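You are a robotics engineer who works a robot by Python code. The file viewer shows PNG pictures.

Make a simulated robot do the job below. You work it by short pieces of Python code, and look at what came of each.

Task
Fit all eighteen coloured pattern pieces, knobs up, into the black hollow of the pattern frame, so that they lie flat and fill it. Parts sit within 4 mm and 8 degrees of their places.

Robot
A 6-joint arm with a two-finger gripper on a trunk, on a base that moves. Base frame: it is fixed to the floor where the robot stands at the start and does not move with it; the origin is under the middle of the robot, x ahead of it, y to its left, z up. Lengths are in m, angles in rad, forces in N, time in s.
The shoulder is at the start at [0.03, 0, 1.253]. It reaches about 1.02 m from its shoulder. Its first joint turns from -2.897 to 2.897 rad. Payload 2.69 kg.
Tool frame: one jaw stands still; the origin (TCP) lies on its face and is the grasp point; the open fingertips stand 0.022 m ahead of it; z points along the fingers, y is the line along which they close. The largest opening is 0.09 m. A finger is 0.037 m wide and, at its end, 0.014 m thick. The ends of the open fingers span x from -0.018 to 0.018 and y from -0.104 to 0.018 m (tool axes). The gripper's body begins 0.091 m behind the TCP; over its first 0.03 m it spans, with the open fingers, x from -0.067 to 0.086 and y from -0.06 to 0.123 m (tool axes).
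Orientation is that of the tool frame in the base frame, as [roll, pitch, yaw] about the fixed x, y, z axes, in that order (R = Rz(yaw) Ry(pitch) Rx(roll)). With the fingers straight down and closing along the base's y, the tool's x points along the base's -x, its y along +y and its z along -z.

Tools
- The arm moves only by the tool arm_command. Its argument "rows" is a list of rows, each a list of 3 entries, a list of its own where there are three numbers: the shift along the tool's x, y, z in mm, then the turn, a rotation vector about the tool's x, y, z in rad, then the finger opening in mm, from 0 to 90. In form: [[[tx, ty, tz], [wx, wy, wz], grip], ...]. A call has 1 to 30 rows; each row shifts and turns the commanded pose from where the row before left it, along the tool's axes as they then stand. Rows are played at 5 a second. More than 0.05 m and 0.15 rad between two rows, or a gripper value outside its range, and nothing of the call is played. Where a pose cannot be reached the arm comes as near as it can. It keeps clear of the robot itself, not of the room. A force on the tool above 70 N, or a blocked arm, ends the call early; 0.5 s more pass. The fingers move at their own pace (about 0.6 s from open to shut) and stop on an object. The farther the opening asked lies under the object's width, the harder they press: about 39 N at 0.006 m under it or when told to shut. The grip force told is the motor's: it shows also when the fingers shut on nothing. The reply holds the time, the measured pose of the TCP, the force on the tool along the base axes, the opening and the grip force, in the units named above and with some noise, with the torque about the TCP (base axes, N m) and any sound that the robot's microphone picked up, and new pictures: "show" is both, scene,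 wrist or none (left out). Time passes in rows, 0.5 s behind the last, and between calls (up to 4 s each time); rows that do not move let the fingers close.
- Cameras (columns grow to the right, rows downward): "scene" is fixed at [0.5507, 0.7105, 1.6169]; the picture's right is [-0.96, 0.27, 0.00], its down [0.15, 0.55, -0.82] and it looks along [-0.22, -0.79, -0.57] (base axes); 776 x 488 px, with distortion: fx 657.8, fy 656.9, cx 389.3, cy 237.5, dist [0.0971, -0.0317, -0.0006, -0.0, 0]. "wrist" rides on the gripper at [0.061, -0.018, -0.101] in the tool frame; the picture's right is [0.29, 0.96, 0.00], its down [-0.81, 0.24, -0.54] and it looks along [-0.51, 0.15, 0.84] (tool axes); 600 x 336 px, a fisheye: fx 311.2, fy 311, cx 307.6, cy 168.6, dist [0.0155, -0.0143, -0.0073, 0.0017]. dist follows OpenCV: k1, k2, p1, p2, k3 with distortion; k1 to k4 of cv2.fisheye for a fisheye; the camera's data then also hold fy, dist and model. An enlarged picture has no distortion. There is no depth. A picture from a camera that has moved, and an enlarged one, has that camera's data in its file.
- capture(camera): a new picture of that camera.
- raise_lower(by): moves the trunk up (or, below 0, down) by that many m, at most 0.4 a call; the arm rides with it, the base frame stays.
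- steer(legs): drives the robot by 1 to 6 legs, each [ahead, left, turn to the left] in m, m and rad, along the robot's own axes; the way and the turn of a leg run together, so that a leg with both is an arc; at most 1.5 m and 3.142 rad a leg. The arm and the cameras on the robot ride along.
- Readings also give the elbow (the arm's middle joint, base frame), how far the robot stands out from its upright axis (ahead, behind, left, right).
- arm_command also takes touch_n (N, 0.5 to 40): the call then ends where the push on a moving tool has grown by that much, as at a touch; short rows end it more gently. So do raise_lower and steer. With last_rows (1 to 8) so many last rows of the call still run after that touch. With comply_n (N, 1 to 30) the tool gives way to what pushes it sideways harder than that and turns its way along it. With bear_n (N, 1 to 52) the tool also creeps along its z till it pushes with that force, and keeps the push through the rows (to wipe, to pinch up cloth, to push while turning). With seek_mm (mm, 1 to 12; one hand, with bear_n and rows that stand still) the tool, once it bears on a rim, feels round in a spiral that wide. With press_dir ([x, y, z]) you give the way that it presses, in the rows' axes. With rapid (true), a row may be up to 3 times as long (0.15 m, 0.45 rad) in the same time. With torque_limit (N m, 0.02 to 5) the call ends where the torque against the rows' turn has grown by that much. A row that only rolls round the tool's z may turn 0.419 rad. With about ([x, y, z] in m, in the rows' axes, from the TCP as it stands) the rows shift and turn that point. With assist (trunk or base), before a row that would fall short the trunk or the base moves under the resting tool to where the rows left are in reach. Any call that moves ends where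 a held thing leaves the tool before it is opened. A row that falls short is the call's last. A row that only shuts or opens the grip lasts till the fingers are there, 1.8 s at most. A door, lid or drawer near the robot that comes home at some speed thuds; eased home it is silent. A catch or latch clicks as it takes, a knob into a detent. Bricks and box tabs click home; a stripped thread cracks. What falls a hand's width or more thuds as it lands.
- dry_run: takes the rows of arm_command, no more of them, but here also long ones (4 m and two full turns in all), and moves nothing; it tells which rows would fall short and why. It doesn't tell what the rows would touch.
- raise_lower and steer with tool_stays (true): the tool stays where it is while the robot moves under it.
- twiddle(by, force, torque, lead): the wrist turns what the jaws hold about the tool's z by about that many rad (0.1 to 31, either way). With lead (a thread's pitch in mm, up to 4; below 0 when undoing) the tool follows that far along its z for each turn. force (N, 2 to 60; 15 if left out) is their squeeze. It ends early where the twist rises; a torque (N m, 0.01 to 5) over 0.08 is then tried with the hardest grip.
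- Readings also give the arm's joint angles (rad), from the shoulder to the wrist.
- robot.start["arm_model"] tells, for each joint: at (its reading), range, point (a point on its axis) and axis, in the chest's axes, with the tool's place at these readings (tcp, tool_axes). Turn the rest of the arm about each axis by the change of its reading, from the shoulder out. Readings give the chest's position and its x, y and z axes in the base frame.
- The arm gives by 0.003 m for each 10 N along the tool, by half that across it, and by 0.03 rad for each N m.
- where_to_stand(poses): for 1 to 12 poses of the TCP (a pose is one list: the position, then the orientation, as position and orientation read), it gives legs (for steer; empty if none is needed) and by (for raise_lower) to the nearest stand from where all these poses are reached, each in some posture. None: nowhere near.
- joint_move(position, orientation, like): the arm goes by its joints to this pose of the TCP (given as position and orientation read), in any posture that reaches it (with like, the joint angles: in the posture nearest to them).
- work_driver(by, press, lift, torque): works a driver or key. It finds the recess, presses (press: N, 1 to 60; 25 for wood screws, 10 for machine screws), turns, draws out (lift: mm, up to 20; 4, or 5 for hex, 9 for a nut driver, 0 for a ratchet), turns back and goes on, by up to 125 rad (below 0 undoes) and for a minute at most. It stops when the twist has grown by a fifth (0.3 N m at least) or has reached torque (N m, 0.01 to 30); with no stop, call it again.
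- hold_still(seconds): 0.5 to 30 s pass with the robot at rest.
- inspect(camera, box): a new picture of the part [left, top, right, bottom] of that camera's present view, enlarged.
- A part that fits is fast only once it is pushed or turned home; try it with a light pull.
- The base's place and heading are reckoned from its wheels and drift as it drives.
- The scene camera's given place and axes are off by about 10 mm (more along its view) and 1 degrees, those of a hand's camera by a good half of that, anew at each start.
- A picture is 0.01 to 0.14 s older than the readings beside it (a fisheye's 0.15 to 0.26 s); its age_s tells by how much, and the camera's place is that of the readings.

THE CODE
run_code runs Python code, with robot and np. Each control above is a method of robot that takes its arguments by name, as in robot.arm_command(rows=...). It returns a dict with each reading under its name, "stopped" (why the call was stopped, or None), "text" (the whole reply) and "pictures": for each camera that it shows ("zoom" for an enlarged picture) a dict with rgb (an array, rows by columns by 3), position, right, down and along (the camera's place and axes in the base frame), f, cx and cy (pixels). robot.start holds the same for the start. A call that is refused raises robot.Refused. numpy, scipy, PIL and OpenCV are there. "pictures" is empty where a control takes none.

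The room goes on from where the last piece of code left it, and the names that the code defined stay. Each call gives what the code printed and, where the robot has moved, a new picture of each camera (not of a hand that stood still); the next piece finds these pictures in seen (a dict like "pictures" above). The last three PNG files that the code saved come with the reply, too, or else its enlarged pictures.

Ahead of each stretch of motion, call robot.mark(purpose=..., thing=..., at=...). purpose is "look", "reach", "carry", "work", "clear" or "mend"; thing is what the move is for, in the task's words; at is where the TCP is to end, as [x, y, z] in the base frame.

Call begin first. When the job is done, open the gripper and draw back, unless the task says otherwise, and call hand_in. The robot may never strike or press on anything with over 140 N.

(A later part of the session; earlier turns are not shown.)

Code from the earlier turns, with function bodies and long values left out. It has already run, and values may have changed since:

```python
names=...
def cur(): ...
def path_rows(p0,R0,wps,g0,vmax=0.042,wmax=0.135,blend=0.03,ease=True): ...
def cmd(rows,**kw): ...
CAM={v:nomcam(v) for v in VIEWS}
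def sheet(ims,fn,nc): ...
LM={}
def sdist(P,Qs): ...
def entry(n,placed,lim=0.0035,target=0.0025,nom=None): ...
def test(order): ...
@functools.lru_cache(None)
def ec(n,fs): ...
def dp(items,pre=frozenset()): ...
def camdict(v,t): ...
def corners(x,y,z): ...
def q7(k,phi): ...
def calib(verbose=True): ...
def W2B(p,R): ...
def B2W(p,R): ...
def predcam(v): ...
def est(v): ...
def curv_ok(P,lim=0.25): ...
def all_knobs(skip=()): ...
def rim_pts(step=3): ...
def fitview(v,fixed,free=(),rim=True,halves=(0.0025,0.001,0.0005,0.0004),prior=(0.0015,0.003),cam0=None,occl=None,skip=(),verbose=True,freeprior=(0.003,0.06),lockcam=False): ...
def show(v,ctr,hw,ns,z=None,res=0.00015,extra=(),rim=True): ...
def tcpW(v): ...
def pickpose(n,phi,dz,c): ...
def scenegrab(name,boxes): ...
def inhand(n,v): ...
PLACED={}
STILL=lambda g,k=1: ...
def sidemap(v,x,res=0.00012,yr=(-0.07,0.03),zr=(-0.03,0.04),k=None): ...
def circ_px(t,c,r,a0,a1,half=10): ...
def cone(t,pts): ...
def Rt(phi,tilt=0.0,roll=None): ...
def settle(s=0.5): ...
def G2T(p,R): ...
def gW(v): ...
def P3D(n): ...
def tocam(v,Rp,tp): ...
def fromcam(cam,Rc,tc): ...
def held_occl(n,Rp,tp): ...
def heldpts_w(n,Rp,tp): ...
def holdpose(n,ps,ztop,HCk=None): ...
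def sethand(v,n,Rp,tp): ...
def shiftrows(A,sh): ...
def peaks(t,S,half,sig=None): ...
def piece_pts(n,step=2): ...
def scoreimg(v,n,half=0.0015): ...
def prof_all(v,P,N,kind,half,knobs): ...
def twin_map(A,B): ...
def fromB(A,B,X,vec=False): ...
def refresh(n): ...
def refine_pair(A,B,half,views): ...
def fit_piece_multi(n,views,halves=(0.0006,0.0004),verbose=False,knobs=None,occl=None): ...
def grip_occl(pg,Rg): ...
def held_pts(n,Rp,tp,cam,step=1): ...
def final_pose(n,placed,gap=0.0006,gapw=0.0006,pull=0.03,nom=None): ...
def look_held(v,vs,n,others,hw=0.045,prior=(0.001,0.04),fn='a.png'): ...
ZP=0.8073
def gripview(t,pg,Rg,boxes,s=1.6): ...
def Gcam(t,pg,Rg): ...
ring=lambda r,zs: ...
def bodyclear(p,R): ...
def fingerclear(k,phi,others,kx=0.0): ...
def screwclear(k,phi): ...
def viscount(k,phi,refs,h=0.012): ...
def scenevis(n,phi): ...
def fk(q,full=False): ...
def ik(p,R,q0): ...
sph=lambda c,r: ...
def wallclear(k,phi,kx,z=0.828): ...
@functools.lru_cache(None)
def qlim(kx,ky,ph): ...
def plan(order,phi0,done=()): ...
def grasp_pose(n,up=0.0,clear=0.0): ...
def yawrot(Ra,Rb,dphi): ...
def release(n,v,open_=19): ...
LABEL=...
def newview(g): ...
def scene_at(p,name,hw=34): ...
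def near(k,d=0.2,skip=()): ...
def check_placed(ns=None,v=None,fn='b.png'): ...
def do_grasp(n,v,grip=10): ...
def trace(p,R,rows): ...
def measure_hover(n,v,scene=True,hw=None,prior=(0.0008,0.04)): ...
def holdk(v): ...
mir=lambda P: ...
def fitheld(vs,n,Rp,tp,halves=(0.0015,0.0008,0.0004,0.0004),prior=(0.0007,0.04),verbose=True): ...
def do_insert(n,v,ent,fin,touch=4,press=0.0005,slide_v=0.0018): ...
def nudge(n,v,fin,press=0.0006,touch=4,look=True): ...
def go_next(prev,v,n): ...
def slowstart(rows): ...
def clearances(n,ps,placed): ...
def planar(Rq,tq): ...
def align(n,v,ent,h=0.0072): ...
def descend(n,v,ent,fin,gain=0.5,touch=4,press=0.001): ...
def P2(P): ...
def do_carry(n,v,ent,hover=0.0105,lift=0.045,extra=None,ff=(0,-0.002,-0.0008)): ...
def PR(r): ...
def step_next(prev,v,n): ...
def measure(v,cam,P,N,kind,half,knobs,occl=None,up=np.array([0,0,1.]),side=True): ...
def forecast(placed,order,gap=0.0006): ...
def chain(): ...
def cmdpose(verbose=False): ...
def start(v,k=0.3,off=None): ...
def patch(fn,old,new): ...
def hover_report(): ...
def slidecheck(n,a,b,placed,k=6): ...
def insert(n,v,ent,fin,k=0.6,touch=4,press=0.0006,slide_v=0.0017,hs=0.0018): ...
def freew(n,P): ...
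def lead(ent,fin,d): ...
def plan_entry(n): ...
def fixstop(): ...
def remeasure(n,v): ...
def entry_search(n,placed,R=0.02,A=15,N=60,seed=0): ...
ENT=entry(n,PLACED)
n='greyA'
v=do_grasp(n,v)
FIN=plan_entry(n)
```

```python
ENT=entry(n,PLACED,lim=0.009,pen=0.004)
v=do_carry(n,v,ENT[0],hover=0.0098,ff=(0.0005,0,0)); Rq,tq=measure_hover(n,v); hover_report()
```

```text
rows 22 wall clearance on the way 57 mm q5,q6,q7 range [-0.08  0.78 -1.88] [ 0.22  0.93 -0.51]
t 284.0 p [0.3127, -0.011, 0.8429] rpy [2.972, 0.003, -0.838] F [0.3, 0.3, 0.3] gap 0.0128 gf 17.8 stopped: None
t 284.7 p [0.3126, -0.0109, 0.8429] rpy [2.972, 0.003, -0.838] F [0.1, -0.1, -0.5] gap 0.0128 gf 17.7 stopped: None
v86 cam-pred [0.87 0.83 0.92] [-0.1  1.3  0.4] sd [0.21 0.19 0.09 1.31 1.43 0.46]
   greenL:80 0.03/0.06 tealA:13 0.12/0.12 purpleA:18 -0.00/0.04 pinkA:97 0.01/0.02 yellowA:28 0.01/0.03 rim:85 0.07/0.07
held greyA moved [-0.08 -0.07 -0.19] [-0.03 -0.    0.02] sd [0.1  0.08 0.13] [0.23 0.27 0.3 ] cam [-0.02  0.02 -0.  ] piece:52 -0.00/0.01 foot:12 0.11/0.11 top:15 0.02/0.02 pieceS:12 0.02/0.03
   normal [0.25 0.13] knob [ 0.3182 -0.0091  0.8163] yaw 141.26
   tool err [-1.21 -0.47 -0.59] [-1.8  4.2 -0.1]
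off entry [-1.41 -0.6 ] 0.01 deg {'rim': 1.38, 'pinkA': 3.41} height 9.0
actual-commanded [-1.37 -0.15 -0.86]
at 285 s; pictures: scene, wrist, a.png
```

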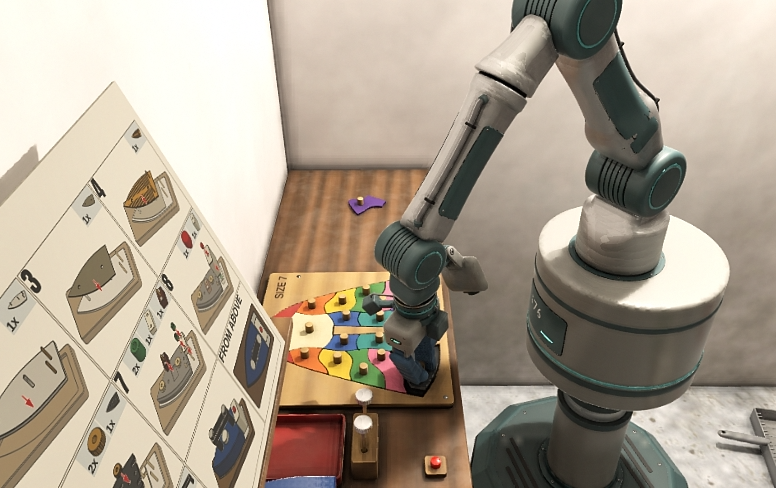

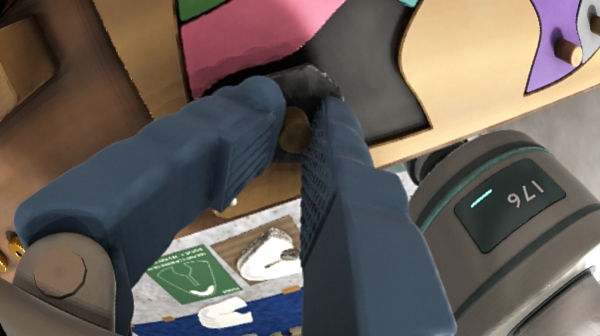

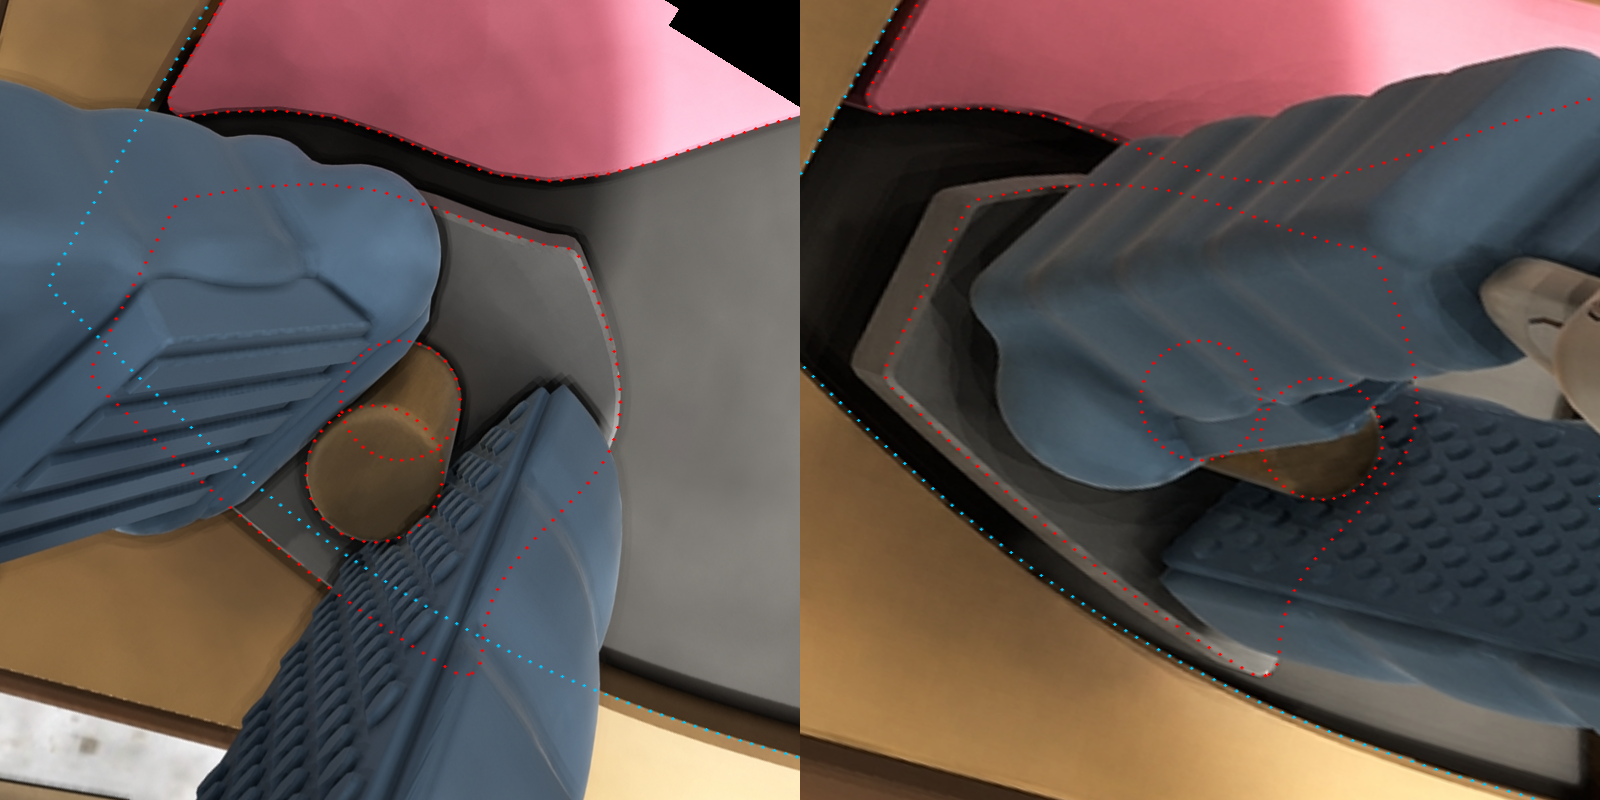

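```python
v=insert(n,v,ENT[0],lead(ENT[0],FIN[0],0.0005),k=0.6,slide_v=0.002,press=0.0005)
```

```text
t 287.1 p [0.3191, -0.0016, 0.8342] rpy [2.978, -0.004, -0.872] F [1.0, -0.9, 0.3] gap 0.0128 gf 18.0 stopped: None
t 287.8 p [0.3191, -0.0016, 0.8342] rpy [2.978, -0.004, -0.872] F [1.5, -1.2, 0.1] gap 0.0128 gf 18.0 stopped: None
v87 cam-pred [-0.22  0.48  0.09] [0.5 2.3 1. ] sd [0.2  0.21 0.12 1.51 1.5  0.57]
   greenL:69 0.04/0.05 tealA:13 0.14/0.14 purpleA:6 0.02/0.02 pinkA:48 0.04/0.04 yellowA:22 0.01/0.02 rim:67 0.06/0.06
held greyA moved [-0.03 -0.05 -0.07] [-0.19  0.13 -0.12] sd [0.11 0.08 0.13] [0.23 0.28 0.31] cam [-0.03  0.06 -0.03] piece:51 0.00/0.03 foot:10 0.12/0.12 top:17 0.02/0.02 pieceS:14 0.03/0.04
   normal [-0.03  0.28] knob [0.3236 0.     0.8075] yaw 139.33
   tool err [-0.55 -0.01  0.7 ] [-2.  -3.   6.8]
   FINAL off aim [-0.51 -0.09] 0.27 deg top above seated level 0.01..0.32 mm {'rim': 0.01, 'pinkA': 0.72} off nominal [-0.17  0.59]
actual-commanded [-1.45 -0.12  0.26]
at 288 s; pictures: scene, wrist, a.png
```

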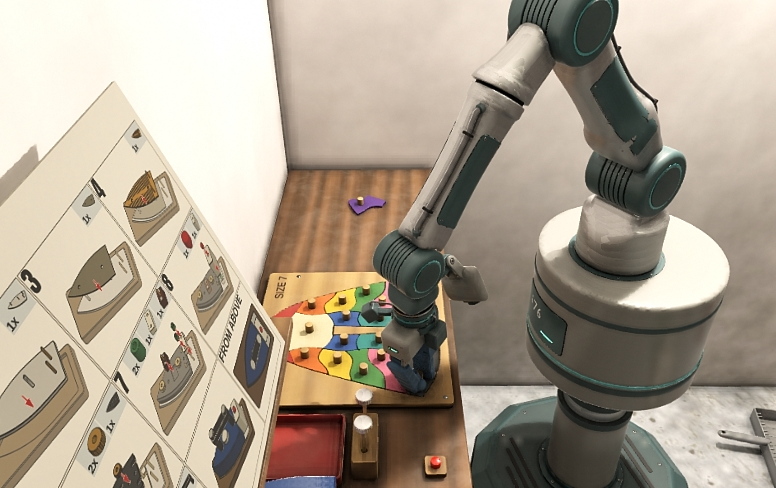

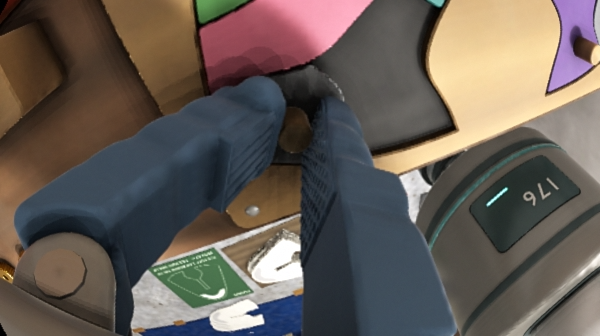

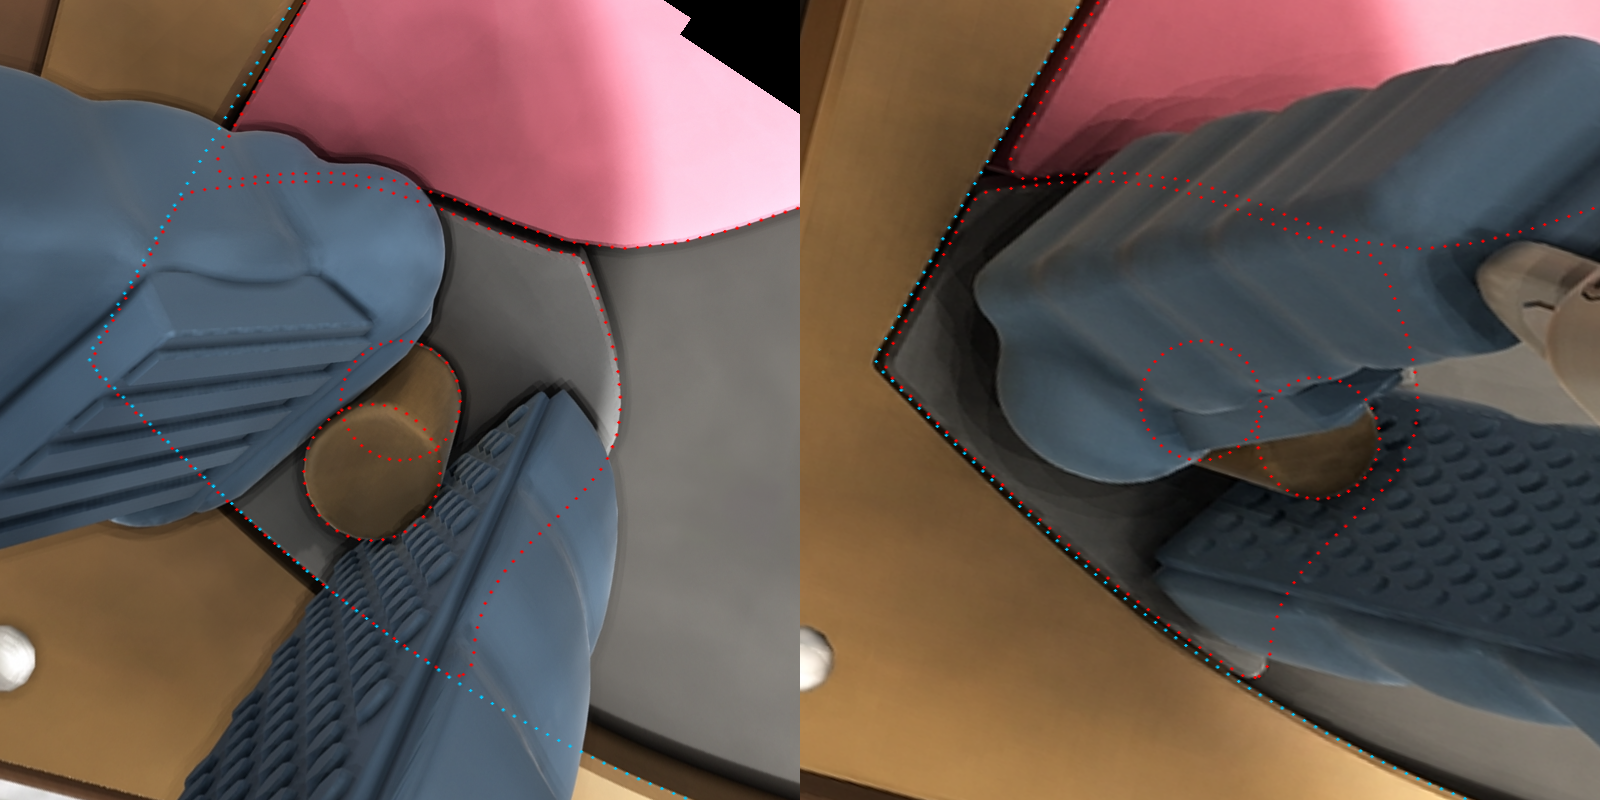

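```python
patch('go_next',"    settle()\n","    settle(0.7)\n")
v=step_next('greyA',v,'purpleB'); n='purpleB'; print('wall clearance now %.0f'%(bodyclear(*tcpW(v))*1e3))
E=entry(n,PLACED); print(E[1:],clearances(n,E[0],PLACED))
```

```text
t 288.5 p [0.3182, -0.0019, 0.8345] rpy [2.976, -0.004, -0.872] F [-1.3, -0.9, -0.2] gap 0.0187 gf 0.0 stopped: None
rows 18 detour 0 wall clearance 97 q5,q6,q7 [-0.19  0.78 -2.5 ] [-0.06  0.93 -1.83]
t 293.3 p [0.2903, -0.5583, 0.855] rpy [2.964, -0.002, -1.218] F [-0.3, 0.7, 0.6] gap 0.0187 gf 0.0 stopped: None
t 294.0 p [0.2905, -0.5585, 0.8548] rpy [2.964, -0.002, -1.218] F [0.0, 0.6, -0.4] gap 0.0187 gf 0.0 stopped: None
v88 cam-pred [-0.51 -0.13 -0.47] [-0.9  0.4 -0.6] sd [0.44 0.43 0.42 2.7  2.88 2.42]
   purpleB:56 0.02/0.04
he [ 0.0575 -0.0187 -0.1023] [-5.1 -0.6 10.2] Y [-2.3  1.9  1.6 -0.5  0.5 -5.1 -2.2] rms [0.45 0.5  0.44 1.4  1.09 0.93]
reach err [0.71 0.21 0.56] [-3.8  1.8  3.1]
greyA moved [0.35 0.02] -0.02 deg w 79 mad 0.03
      off nominal [0.17 0.61] 0.51 deg
pinkA moved [-0.03  0.01] -0.05 deg w 114 mad 0.04
      off nominal [ 0.73 -0.44] 0.70 deg
release shift in tool x,y [ 0.21 -0.28] {'rim': 0.23, 'pinkA': 0.42}
wall clearance now 98
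(np.float64(0.9301234194309164), np.float64(0.8131821804231606), array([ 0.20277739,  0.16407291, -0.06706439])) {'rim': 0.97, 'tealA': 1.59, 'pinkA': 0.93, 'greyA': 1.04}
at 294 s; pictures: scene, wrist, a.png
```

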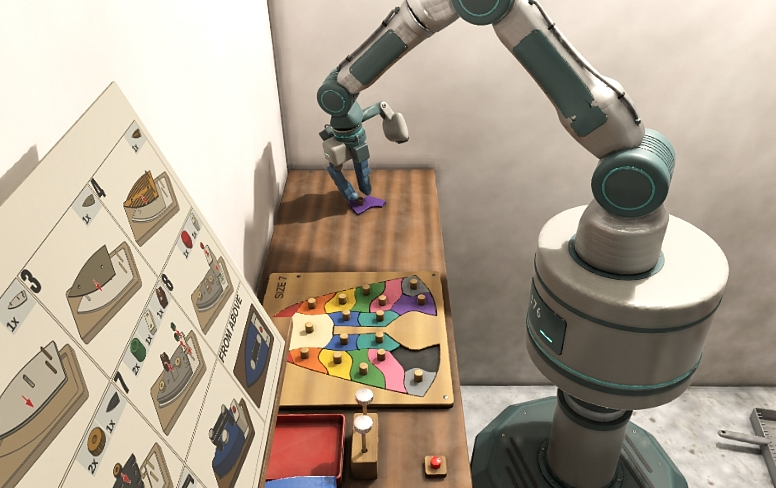

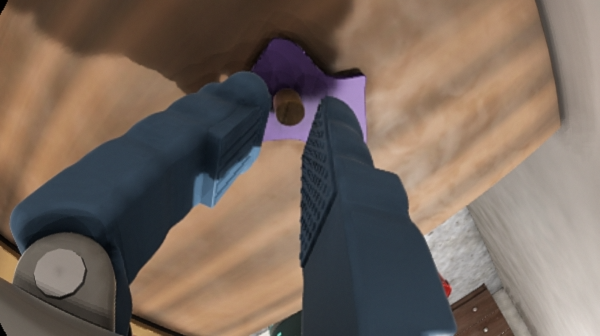

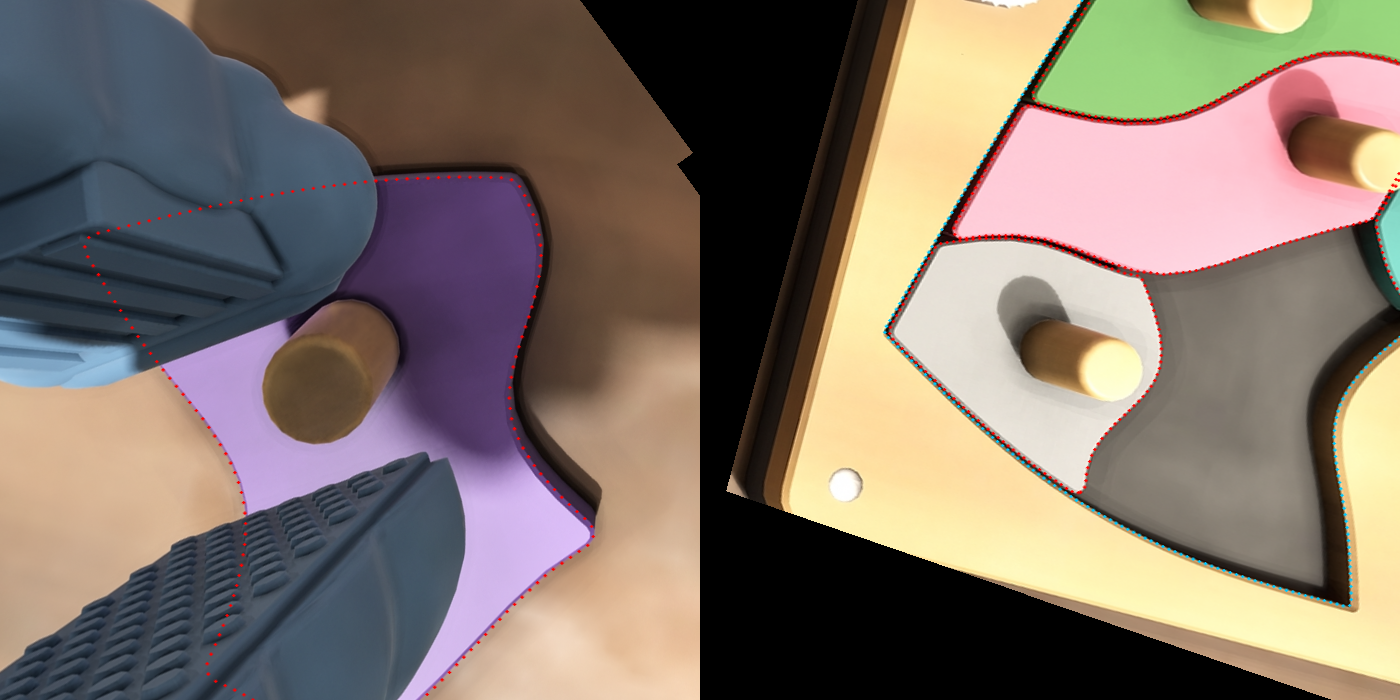

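```python
v=do_grasp(n,v); ENT=entry(n,PLACED)
```

```text
t 295.9 p [0.2887, -0.5599, 0.8274] rpy [2.961, 0.006, -1.222] F [0.2, 0.6, -0.3] gap 0.0131 gf 22.8 stopped: None
t 296.4 p [0.2888, -0.5598, 0.8275] rpy [2.961, 0.006, -1.222] F [-1.2, -0.8, -0.1] gap 0.0129 gf 22.2 stopped: None
v89 cam-pred [0. 0. 0.] [0. 0. 0.] sd [1.5 1.5 1.5 3.  3.  3. ]
   
held purpleB moved [-0.73 -0.12 -0.02] [ 0.1   0.82 -0.57] sd [0.3  1.24 0.79] [0.23 0.17 0.15] cam [-0.   -0.06  0.47] piece:99 0.00/0.03 foot:13 0.04/0.06 top:11 -0.02/0.06 pieceS:38 0.01/0.05
   foot [ 0.08 -3.77 25.66] normal in level frame [ 0.38 -0.74] z 0.8014 tool err [0.92 0.5  0.09]
at 296 s; pictures: scene, wrist, a.png
```

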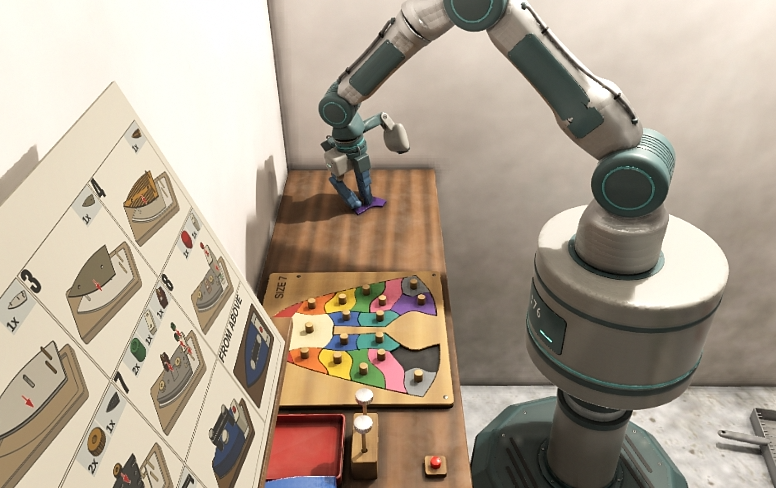

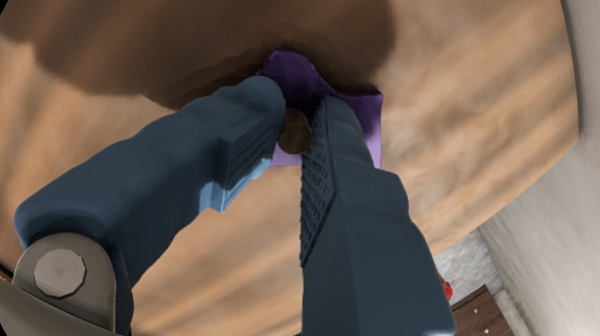

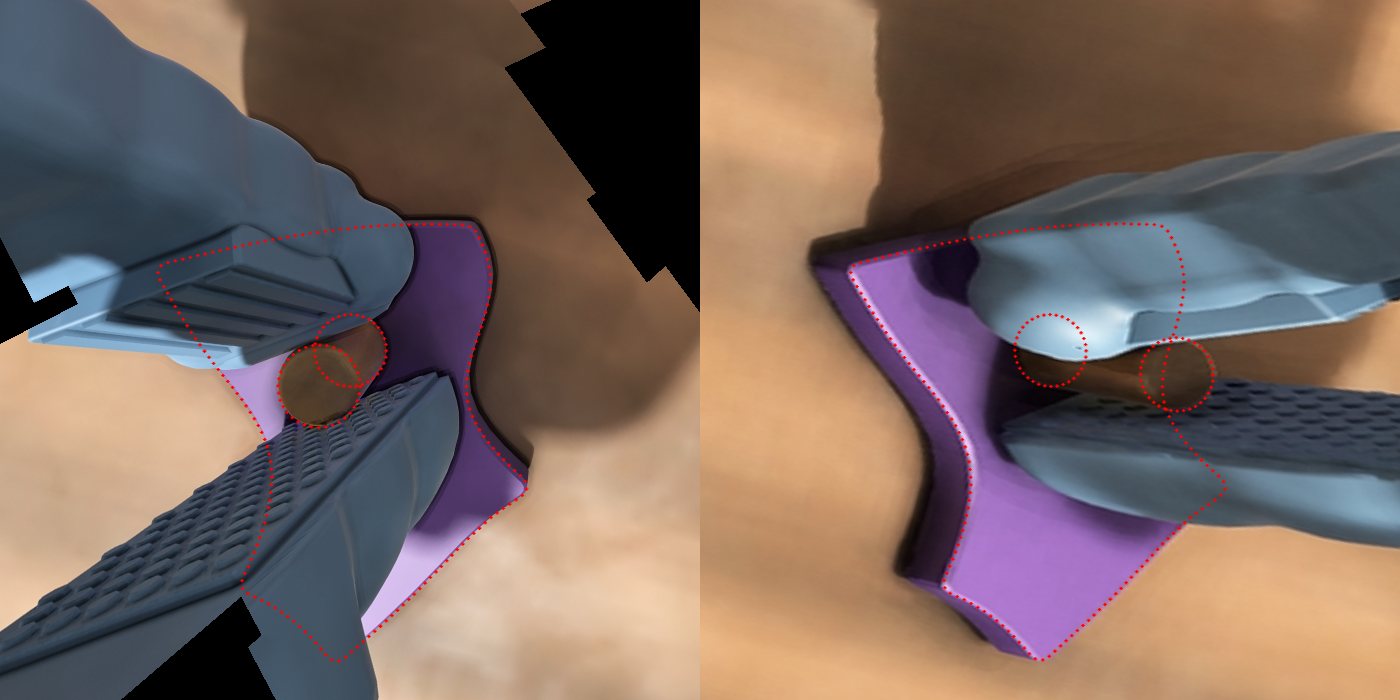

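```python
patch('do_carry','vmax=0.04,blend=0.02)','vmax=0.04,wmax=0.142,blend=0.02)')
v=do_carry(n,v,ENT[0],hover=0.0105,ff=(0.0008,0.0002,-0.0005)); Rq,tq=measure_hover(n,v,prior=(0.0008,0.02)); hover_report(); dz=(LM[n]@Rq[2,:2]+tq[2]-ZP)*1e3; print(dz.min(),dz.max())
```

```text
rows 30 wall clearance on the way 99 mm q5,q6,q7 range [-0.22  0.34 -2.5 ] [0.33 0.94 2.24]
t 303.0 p [0.3004, -0.0399, 0.8444] rpy [2.977, -0.002, 1.437] F [0.9, 0.0, -0.3] gap 0.0129 gf 22.0 stopped: None
t 303.7 p [0.3001, -0.04, 0.8441] rpy [2.979, 0.001, 1.427] F [0.1, 0.7, -0.4] gap 0.0129 gf 22.5 stopped: None
v90 cam-pred [ 0.34 -0.24  0.24] [ 1.1  0.2 -0. ] sd [0.12 0.15 0.16 1.02 0.79 0.48]
   greenL:55 0.06/0.07 tealA:7 0.11/0.11 purpleA:2 0.06/0.07 pinkA:80 0.04/0.05 yellowA:23 0.08/0.08 greyA:77 0.00/0.03 blueB:10 -0.02/0.03 rim:42 0.00/0.03
held purpleB moved [ 0.11 -0.01 -0.01] [ 0.03 -0.11 -0.14] sd [0.05 0.1  0.12] [0.13 0.15 0.08] cam [ 0.02  0.06 -0.08] piece:115 0.00/0.03 foot:10 0.04/0.06 top:9 0.01/0.08 pieceS:61 0.01/0.04
   normal [ 0.24 -0.09] knob [ 0.2959 -0.0401  0.8177] yaw 151.06
   tool err [-3.26  1.73 -0.17] [0.7 5.9 2. ]
off entry [-3.36  1.72] -0.02 deg {'rim': -2.8, 'tealA': 4.07, 'pinkA': 3.61, 'greyA': -1.38} height 10.4
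actual-commanded [-3.7   1.82  0.02]
10.144460114906995 10.515822941729592
at 304 s; pictures: scene, wrist, a.png
```

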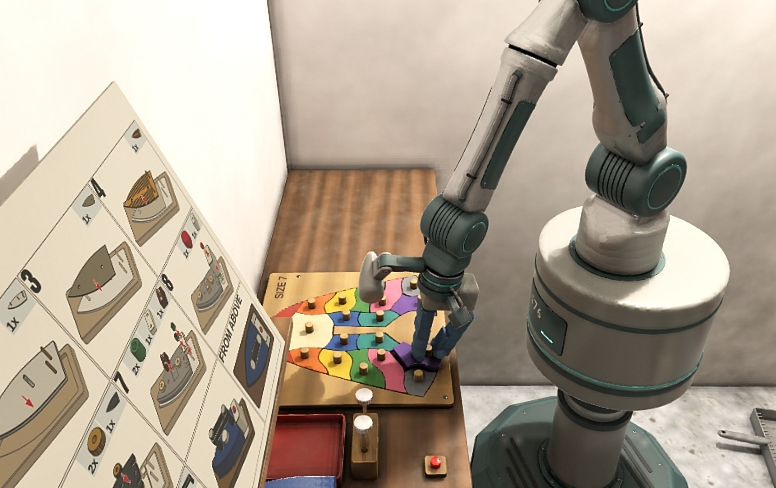

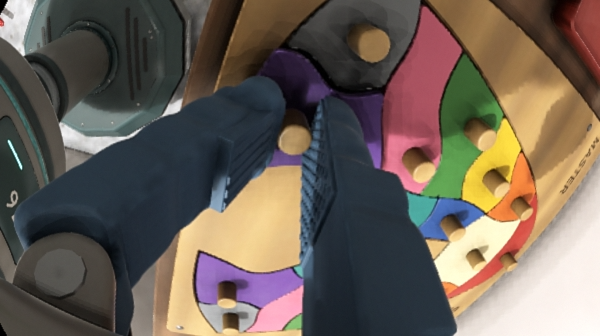

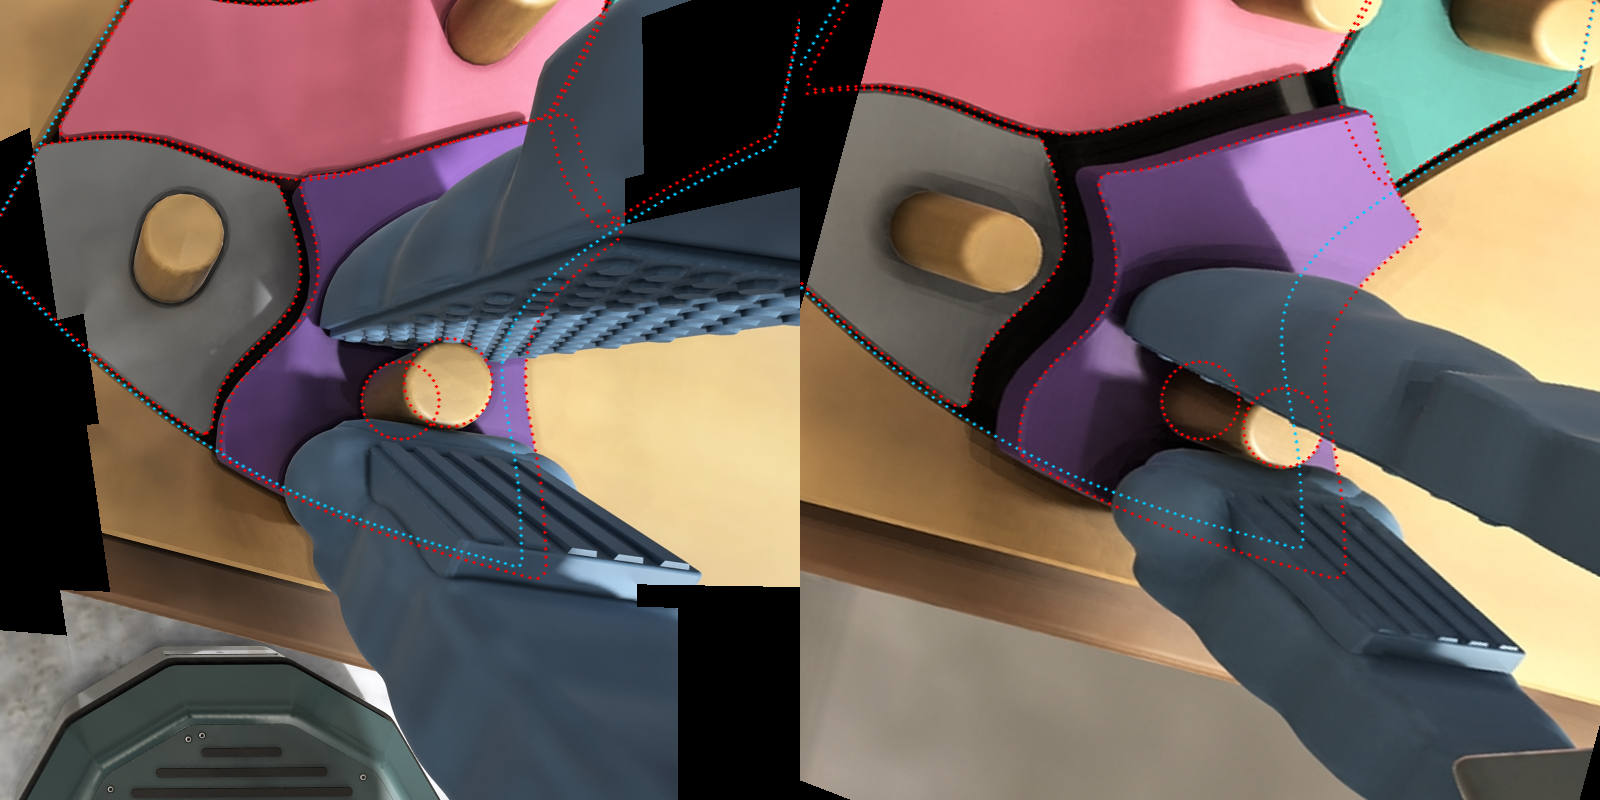

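```python
v=align(n,v,ENT[0],h=0.0074,k=0.7); pc,Rc=B2W(*cmdpose()); print('actual-commanded',((tcpW(v)[0]-pc)*1e3).round(2))
```

```text
t 305.2 p [0.3039, -0.043, 0.8401] rpy [2.973, 0.002, 1.428] F [0.4, 0.7, 0.0] gap 0.0129 gf 21.8 stopped: None
t 305.9 p [0.3039, -0.043, 0.8402] rpy [2.973, 0.002, 1.428] F [-0.2, 0.3, -0.1] gap 0.0129 gf 22.0 stopped: None
v91 cam-pred [-0.52  0.06  0.95] [ 0.4 -0.2 -0.3] sd [0.12 0.14 0.15 1.   0.93 0.45]
   greenL:54 0.07/0.09 tealA:7 0.09/0.09 purpleA:0 0.08/0.08 pinkA:79 0.05/0.07 yellowA:22 0.08/0.08 tealB:0 0.07/0.07 greyA:95 0.00/0.02 blueB:10 -0.01/0.03 rim:52 0.01/0.03
held purpleB moved [ 0.06 -0.   -0.1 ] [-0.04 -0.04 -0.  ] sd [0.05 0.09 0.12] [0.13 0.14 0.08] cam [ 0.02  0.04 -0.09] piece:114 0.01/0.04 foot:12 0.04/0.06 top:8 0.02/0.08 pieceS:62 0.02/0.04
   normal [-0.17  0.06] knob [ 0.2993 -0.043   0.8146] yaw 151.04
   tool err [-0.01 -1.18 -0.1 ] [-0.5 -2.5 -0.8]
   off entry [ 0.09 -1.21] -0.05 deg height 7.2..7.4 clearances {'rim': -0.22, 'tealA': 0.35, 'pinkA': 0.97, 'greyA': 1.9}
actual-commanded [-2.64  0.09 -0.01]
at 306 s; pictures: scene, wrist, a.png
```

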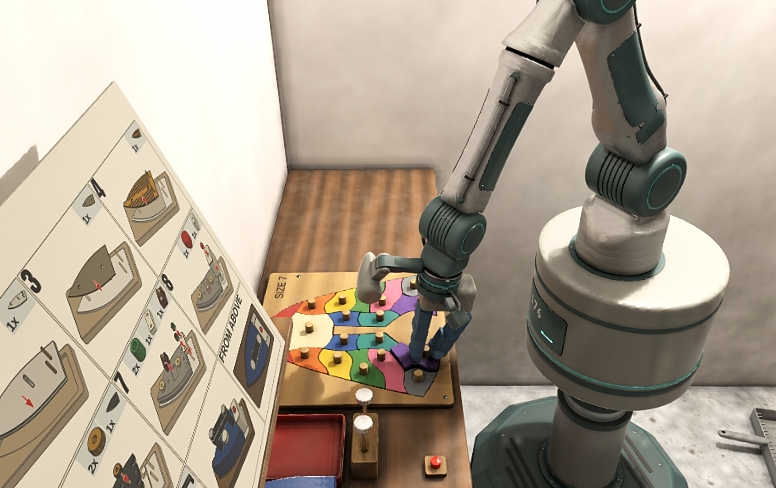

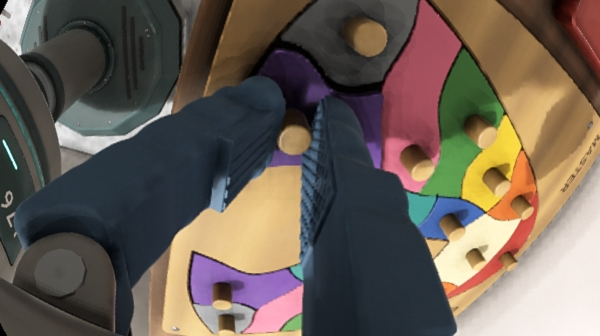

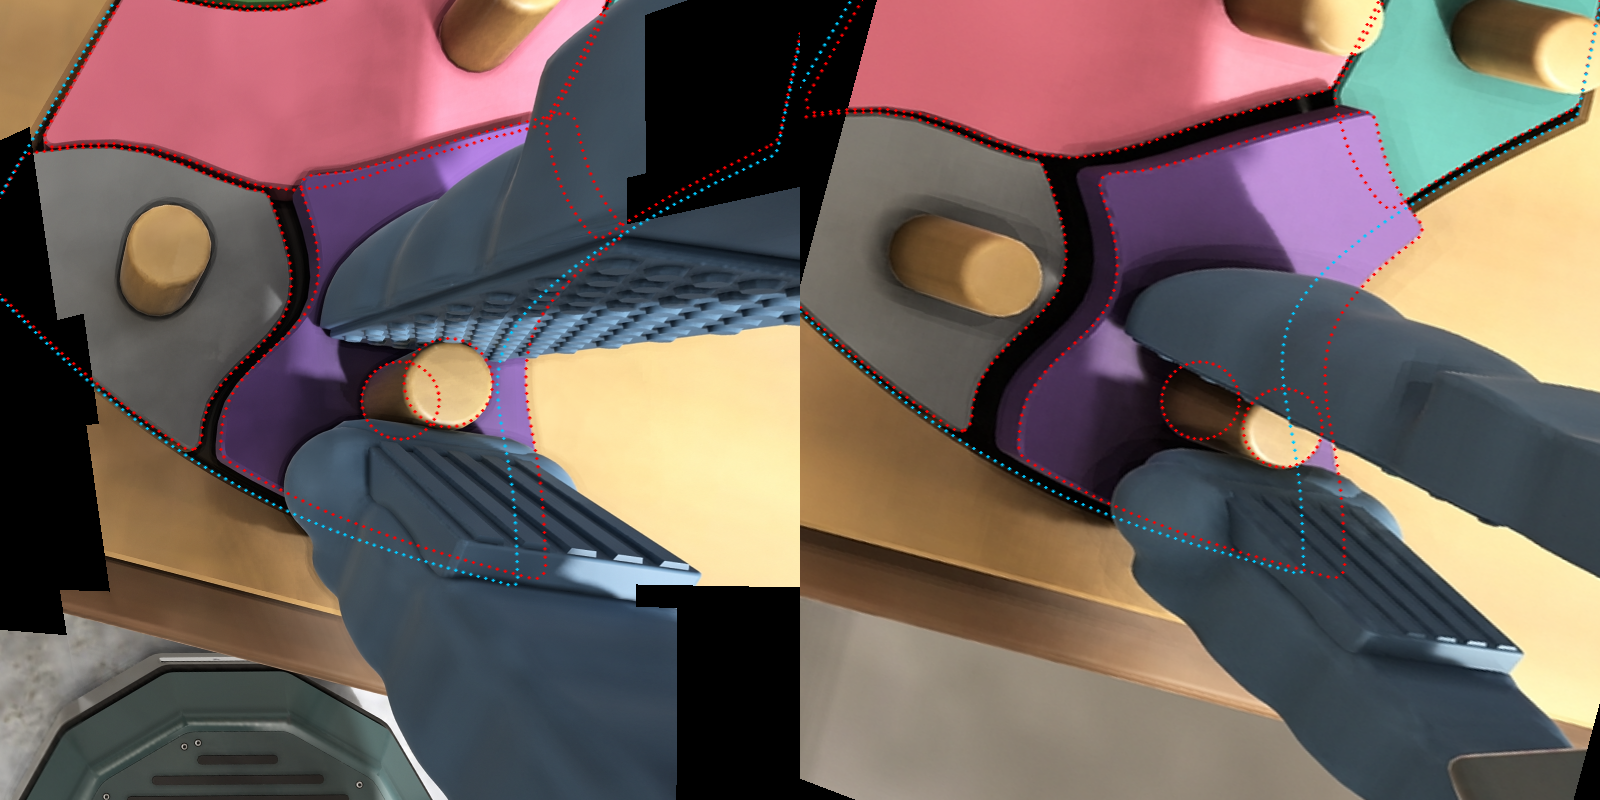

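```python
v=insert(n,v,ENT[0],ENT[0],k=(0.8,1.0,0.6),slide_v=0.0013,press=0.0006)
```

```text
t 307.5 p [0.3039, -0.0435, 0.835] rpy [2.973, 0.002, 1.428] F [-1.0, -0.1, 1.3] gap 0.0129 gf 22.4 stopped: None
t 308.2 p [0.3042, -0.0435, 0.8348] rpy [2.977, 0.002, 1.427] F [-0.2, 0.7, 2.9] gap 0.0129 gf 21.7 stopped: None
v92 cam-pred [ 0.26  0.55 -0.5 ] [ 1.7 -0.1  0.5] sd [0.18 0.18 0.2  1.29 1.57 0.51]
   greenL:50 0.07/0.09 tealA:7 0.09/0.09 pinkA:79 0.05/0.05 yellowA:19 0.08/0.08 greyA:75 0.00/0.02 blueB:8 -0.01/0.03 rim:38 0.01/0.03
held purpleB moved [-0.   -0.1  -0.15] [-0.17 -0.06  0.  ] sd [0.04 0.08 0.12] [0.1  0.14 0.07] cam [-0.    0.   -0.09] piece:117 -0.00/0.03 foot:10 0.04/0.07 top:14 0.00/0.07 pieceS:80 0.02/0.04
   normal [0.07 0.15] knob [ 0.2995 -0.0422  0.8074] yaw 151.02
   tool err [ 0.39 -0.36  0.77] [ 0.4  1.9 -1.1]
   FINAL off aim [ 0.29 -0.44] -0.07 deg top above seated level 0.01..0.21 mm {'rim': 0.53, 'tealA': 1.04, 'pinkA': 0.69, 'greyA': 1.22} off nominal [ 0.5  -0.27]
actual-commanded [-1.75 -0.25  0.81]
at 308 s; pictures: scene, wrist, a.png
```

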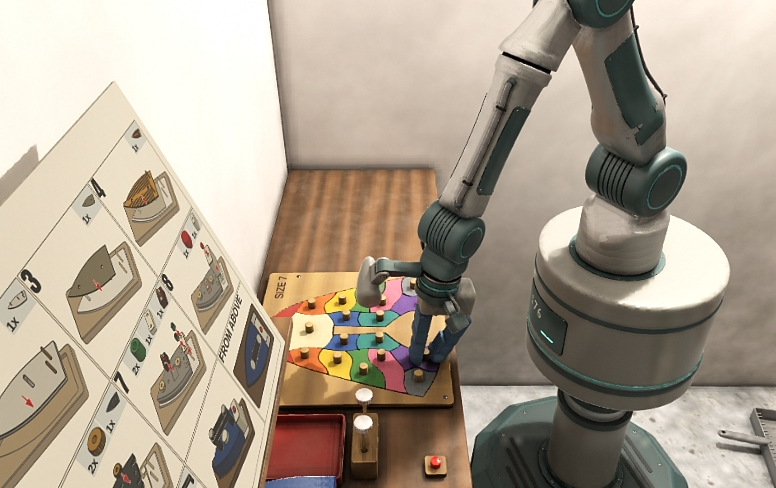

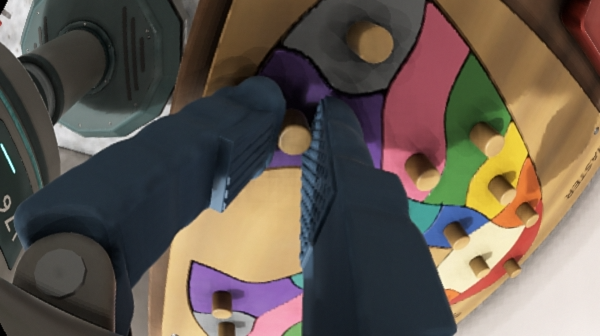

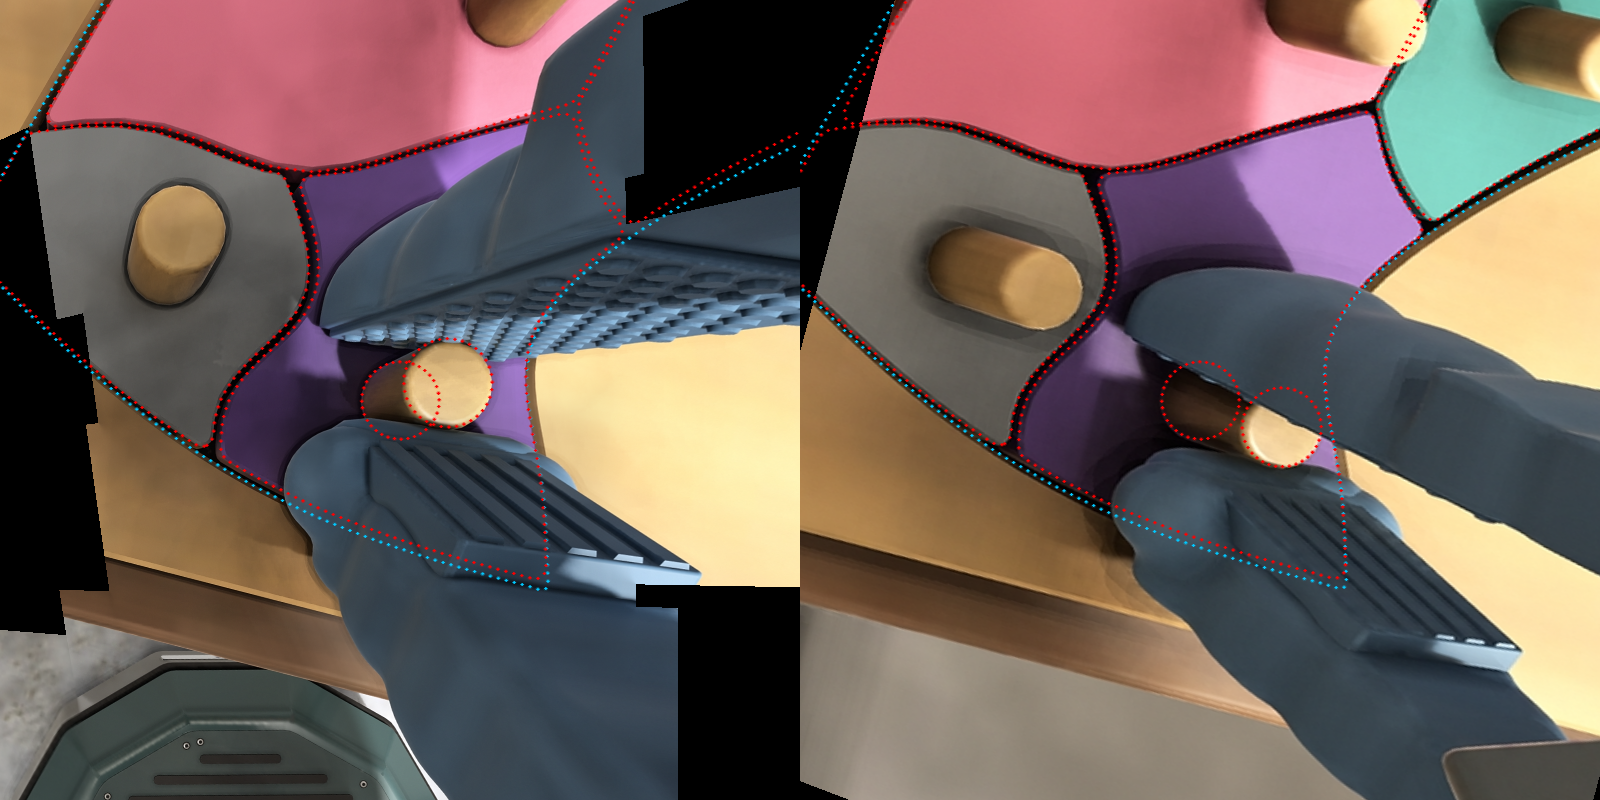

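```python
p0,R0=release(n,v)
w1=p0+R0@[0,0.002,-0.022]; w2=np.r_[w1[:2],0.885]; w3=np.array([0.29,-0.10,0.99])
rows=slowstart(path_rows(p0,R0,[(w1,R0,20),(w2,R0,22),(w3,R0,50)],19,vmax=0.035,blend=0.014))
print(robot.dry_run(rows=rows)['text'][:300], trace(p0,R0,rows)[0])
robot.mark(purpose='clear',thing=LABEL[n],at=W2B(w3,R0)[0].tolist())
r=cmd(rows); settle(0.7)
v=newview(50); CAM[v]=predcam(v)
check_placed(ns=[m for m in names if m!='red'],v=v)
sheet([show('scene_f',(0.40,-0.125),0.175,[],z=ZP,res=0.175/450,rim=False),show(v,(0.40,-0.125),0.175,[],z=ZP,res=0.175/450,rim=False)],'a.png',2)
```

```text
t 309.1 p [0.3043, -0.0429, 0.8348] rpy [2.977, 0.004, 1.427] F [-0.2, -0.4, 0.1] gap 0.0187 gf 0.0 stopped: None
every row is in reach 0.19568577815712523
t 311.0 p [0.2871, -0.0973, 0.9904] rpy [2.978, 0.004, 1.429] F [-0.5, 1.0, 0.3] gap 0.0501 gf 0.2 stopped: None
t 311.7 p [0.2886, -0.0969, 0.9911] rpy [2.976, 0.007, 1.429] F [0.2, 0.5, 0.4] gap 0.0501 gf 0.2 stopped: None
greenL moved [ 0.01 -0.  ] -0.01 deg w 57 mad 0.03
      off nominal [ 0.2  -0.35] 0.37 deg
blueA moved [-0.01  0.  ] 0.03 deg w 27 mad 0.04
      off nominal [ 1.4  -0.07] 0.67 deg
tealA moved [-0.02 -0.02] 0.08 deg w 28 mad 0.05
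      off nominal [ 1.27 -0.43] 0.40 deg
greenB moved [-0.  0.] 0.04 deg w 36 mad 0.05
      off nominal [ 1.23 -0.22] 0.08 deg
purpleA moved [-0.06  0.02] -0.07 deg w 44 mad 0.04
      off nominal [ 0.8  -0.31] 0.65 deg
pinkA moved [0.14 0.02] 0.11 deg w 43 mad 0.03
      off nominal [ 0.87 -0.42] 0.82 deg
purpleB moved [-0.57  0.8 ] 0.14 deg w 47 mad 0.05
      off nominal [-0.07  0.53] -0.02 deg
cream moved [-0.01 -0.02] -0.02 deg w 30 mad 0.05
      off nominal [ 1.12 -0.49] 0.00 deg
yellowA moved [-0.  0.] -0.01 deg w 43 mad 0.04
      off nominal [ 0.53 -0.04] 0.22 deg
tealB moved [-0.01  0.  ] 0.01 deg w 35 mad 0.03
      off nominal [0.93 0.1 ] -0.45 deg
orangeA moved [-0.    0.01] 0.03 deg w 22 mad 0.05
      off nominal [ 0.84 -0.66] 0.08 deg
greyA moved [ 0.01 -0.02] -0.01 deg w 38 mad 0.03
      off nominal [0.19 0.59] 0.51 deg
yellowB moved [ 0. -0.] -0.01 deg w 37 mad 0.04
      off nominal [0.76 0.03] -0.17 deg
pinkB moved [-0.05 -0.01] 0.03 deg w 38 mad 0.06
      off nominal [-0.08 -0.12] 0.34 deg
orangeB moved [-0.01 -0.02] 0.00 deg w 22 mad 0.06
      off nominal [1.76 0.15] 0.34 deg
blueB moved [-0.01 -0.01] 0.04 deg w 21 mad 0.06
      off nominal [ 1.68 -0.17] -0.62 deg
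greyB moved [-0.01  0.03] 0.11 deg w 29 mad 0.06
      off nominal [-0.32 -0.53] 0.23 deg
at 312 s; pictures: scene, wrist, a.png
```

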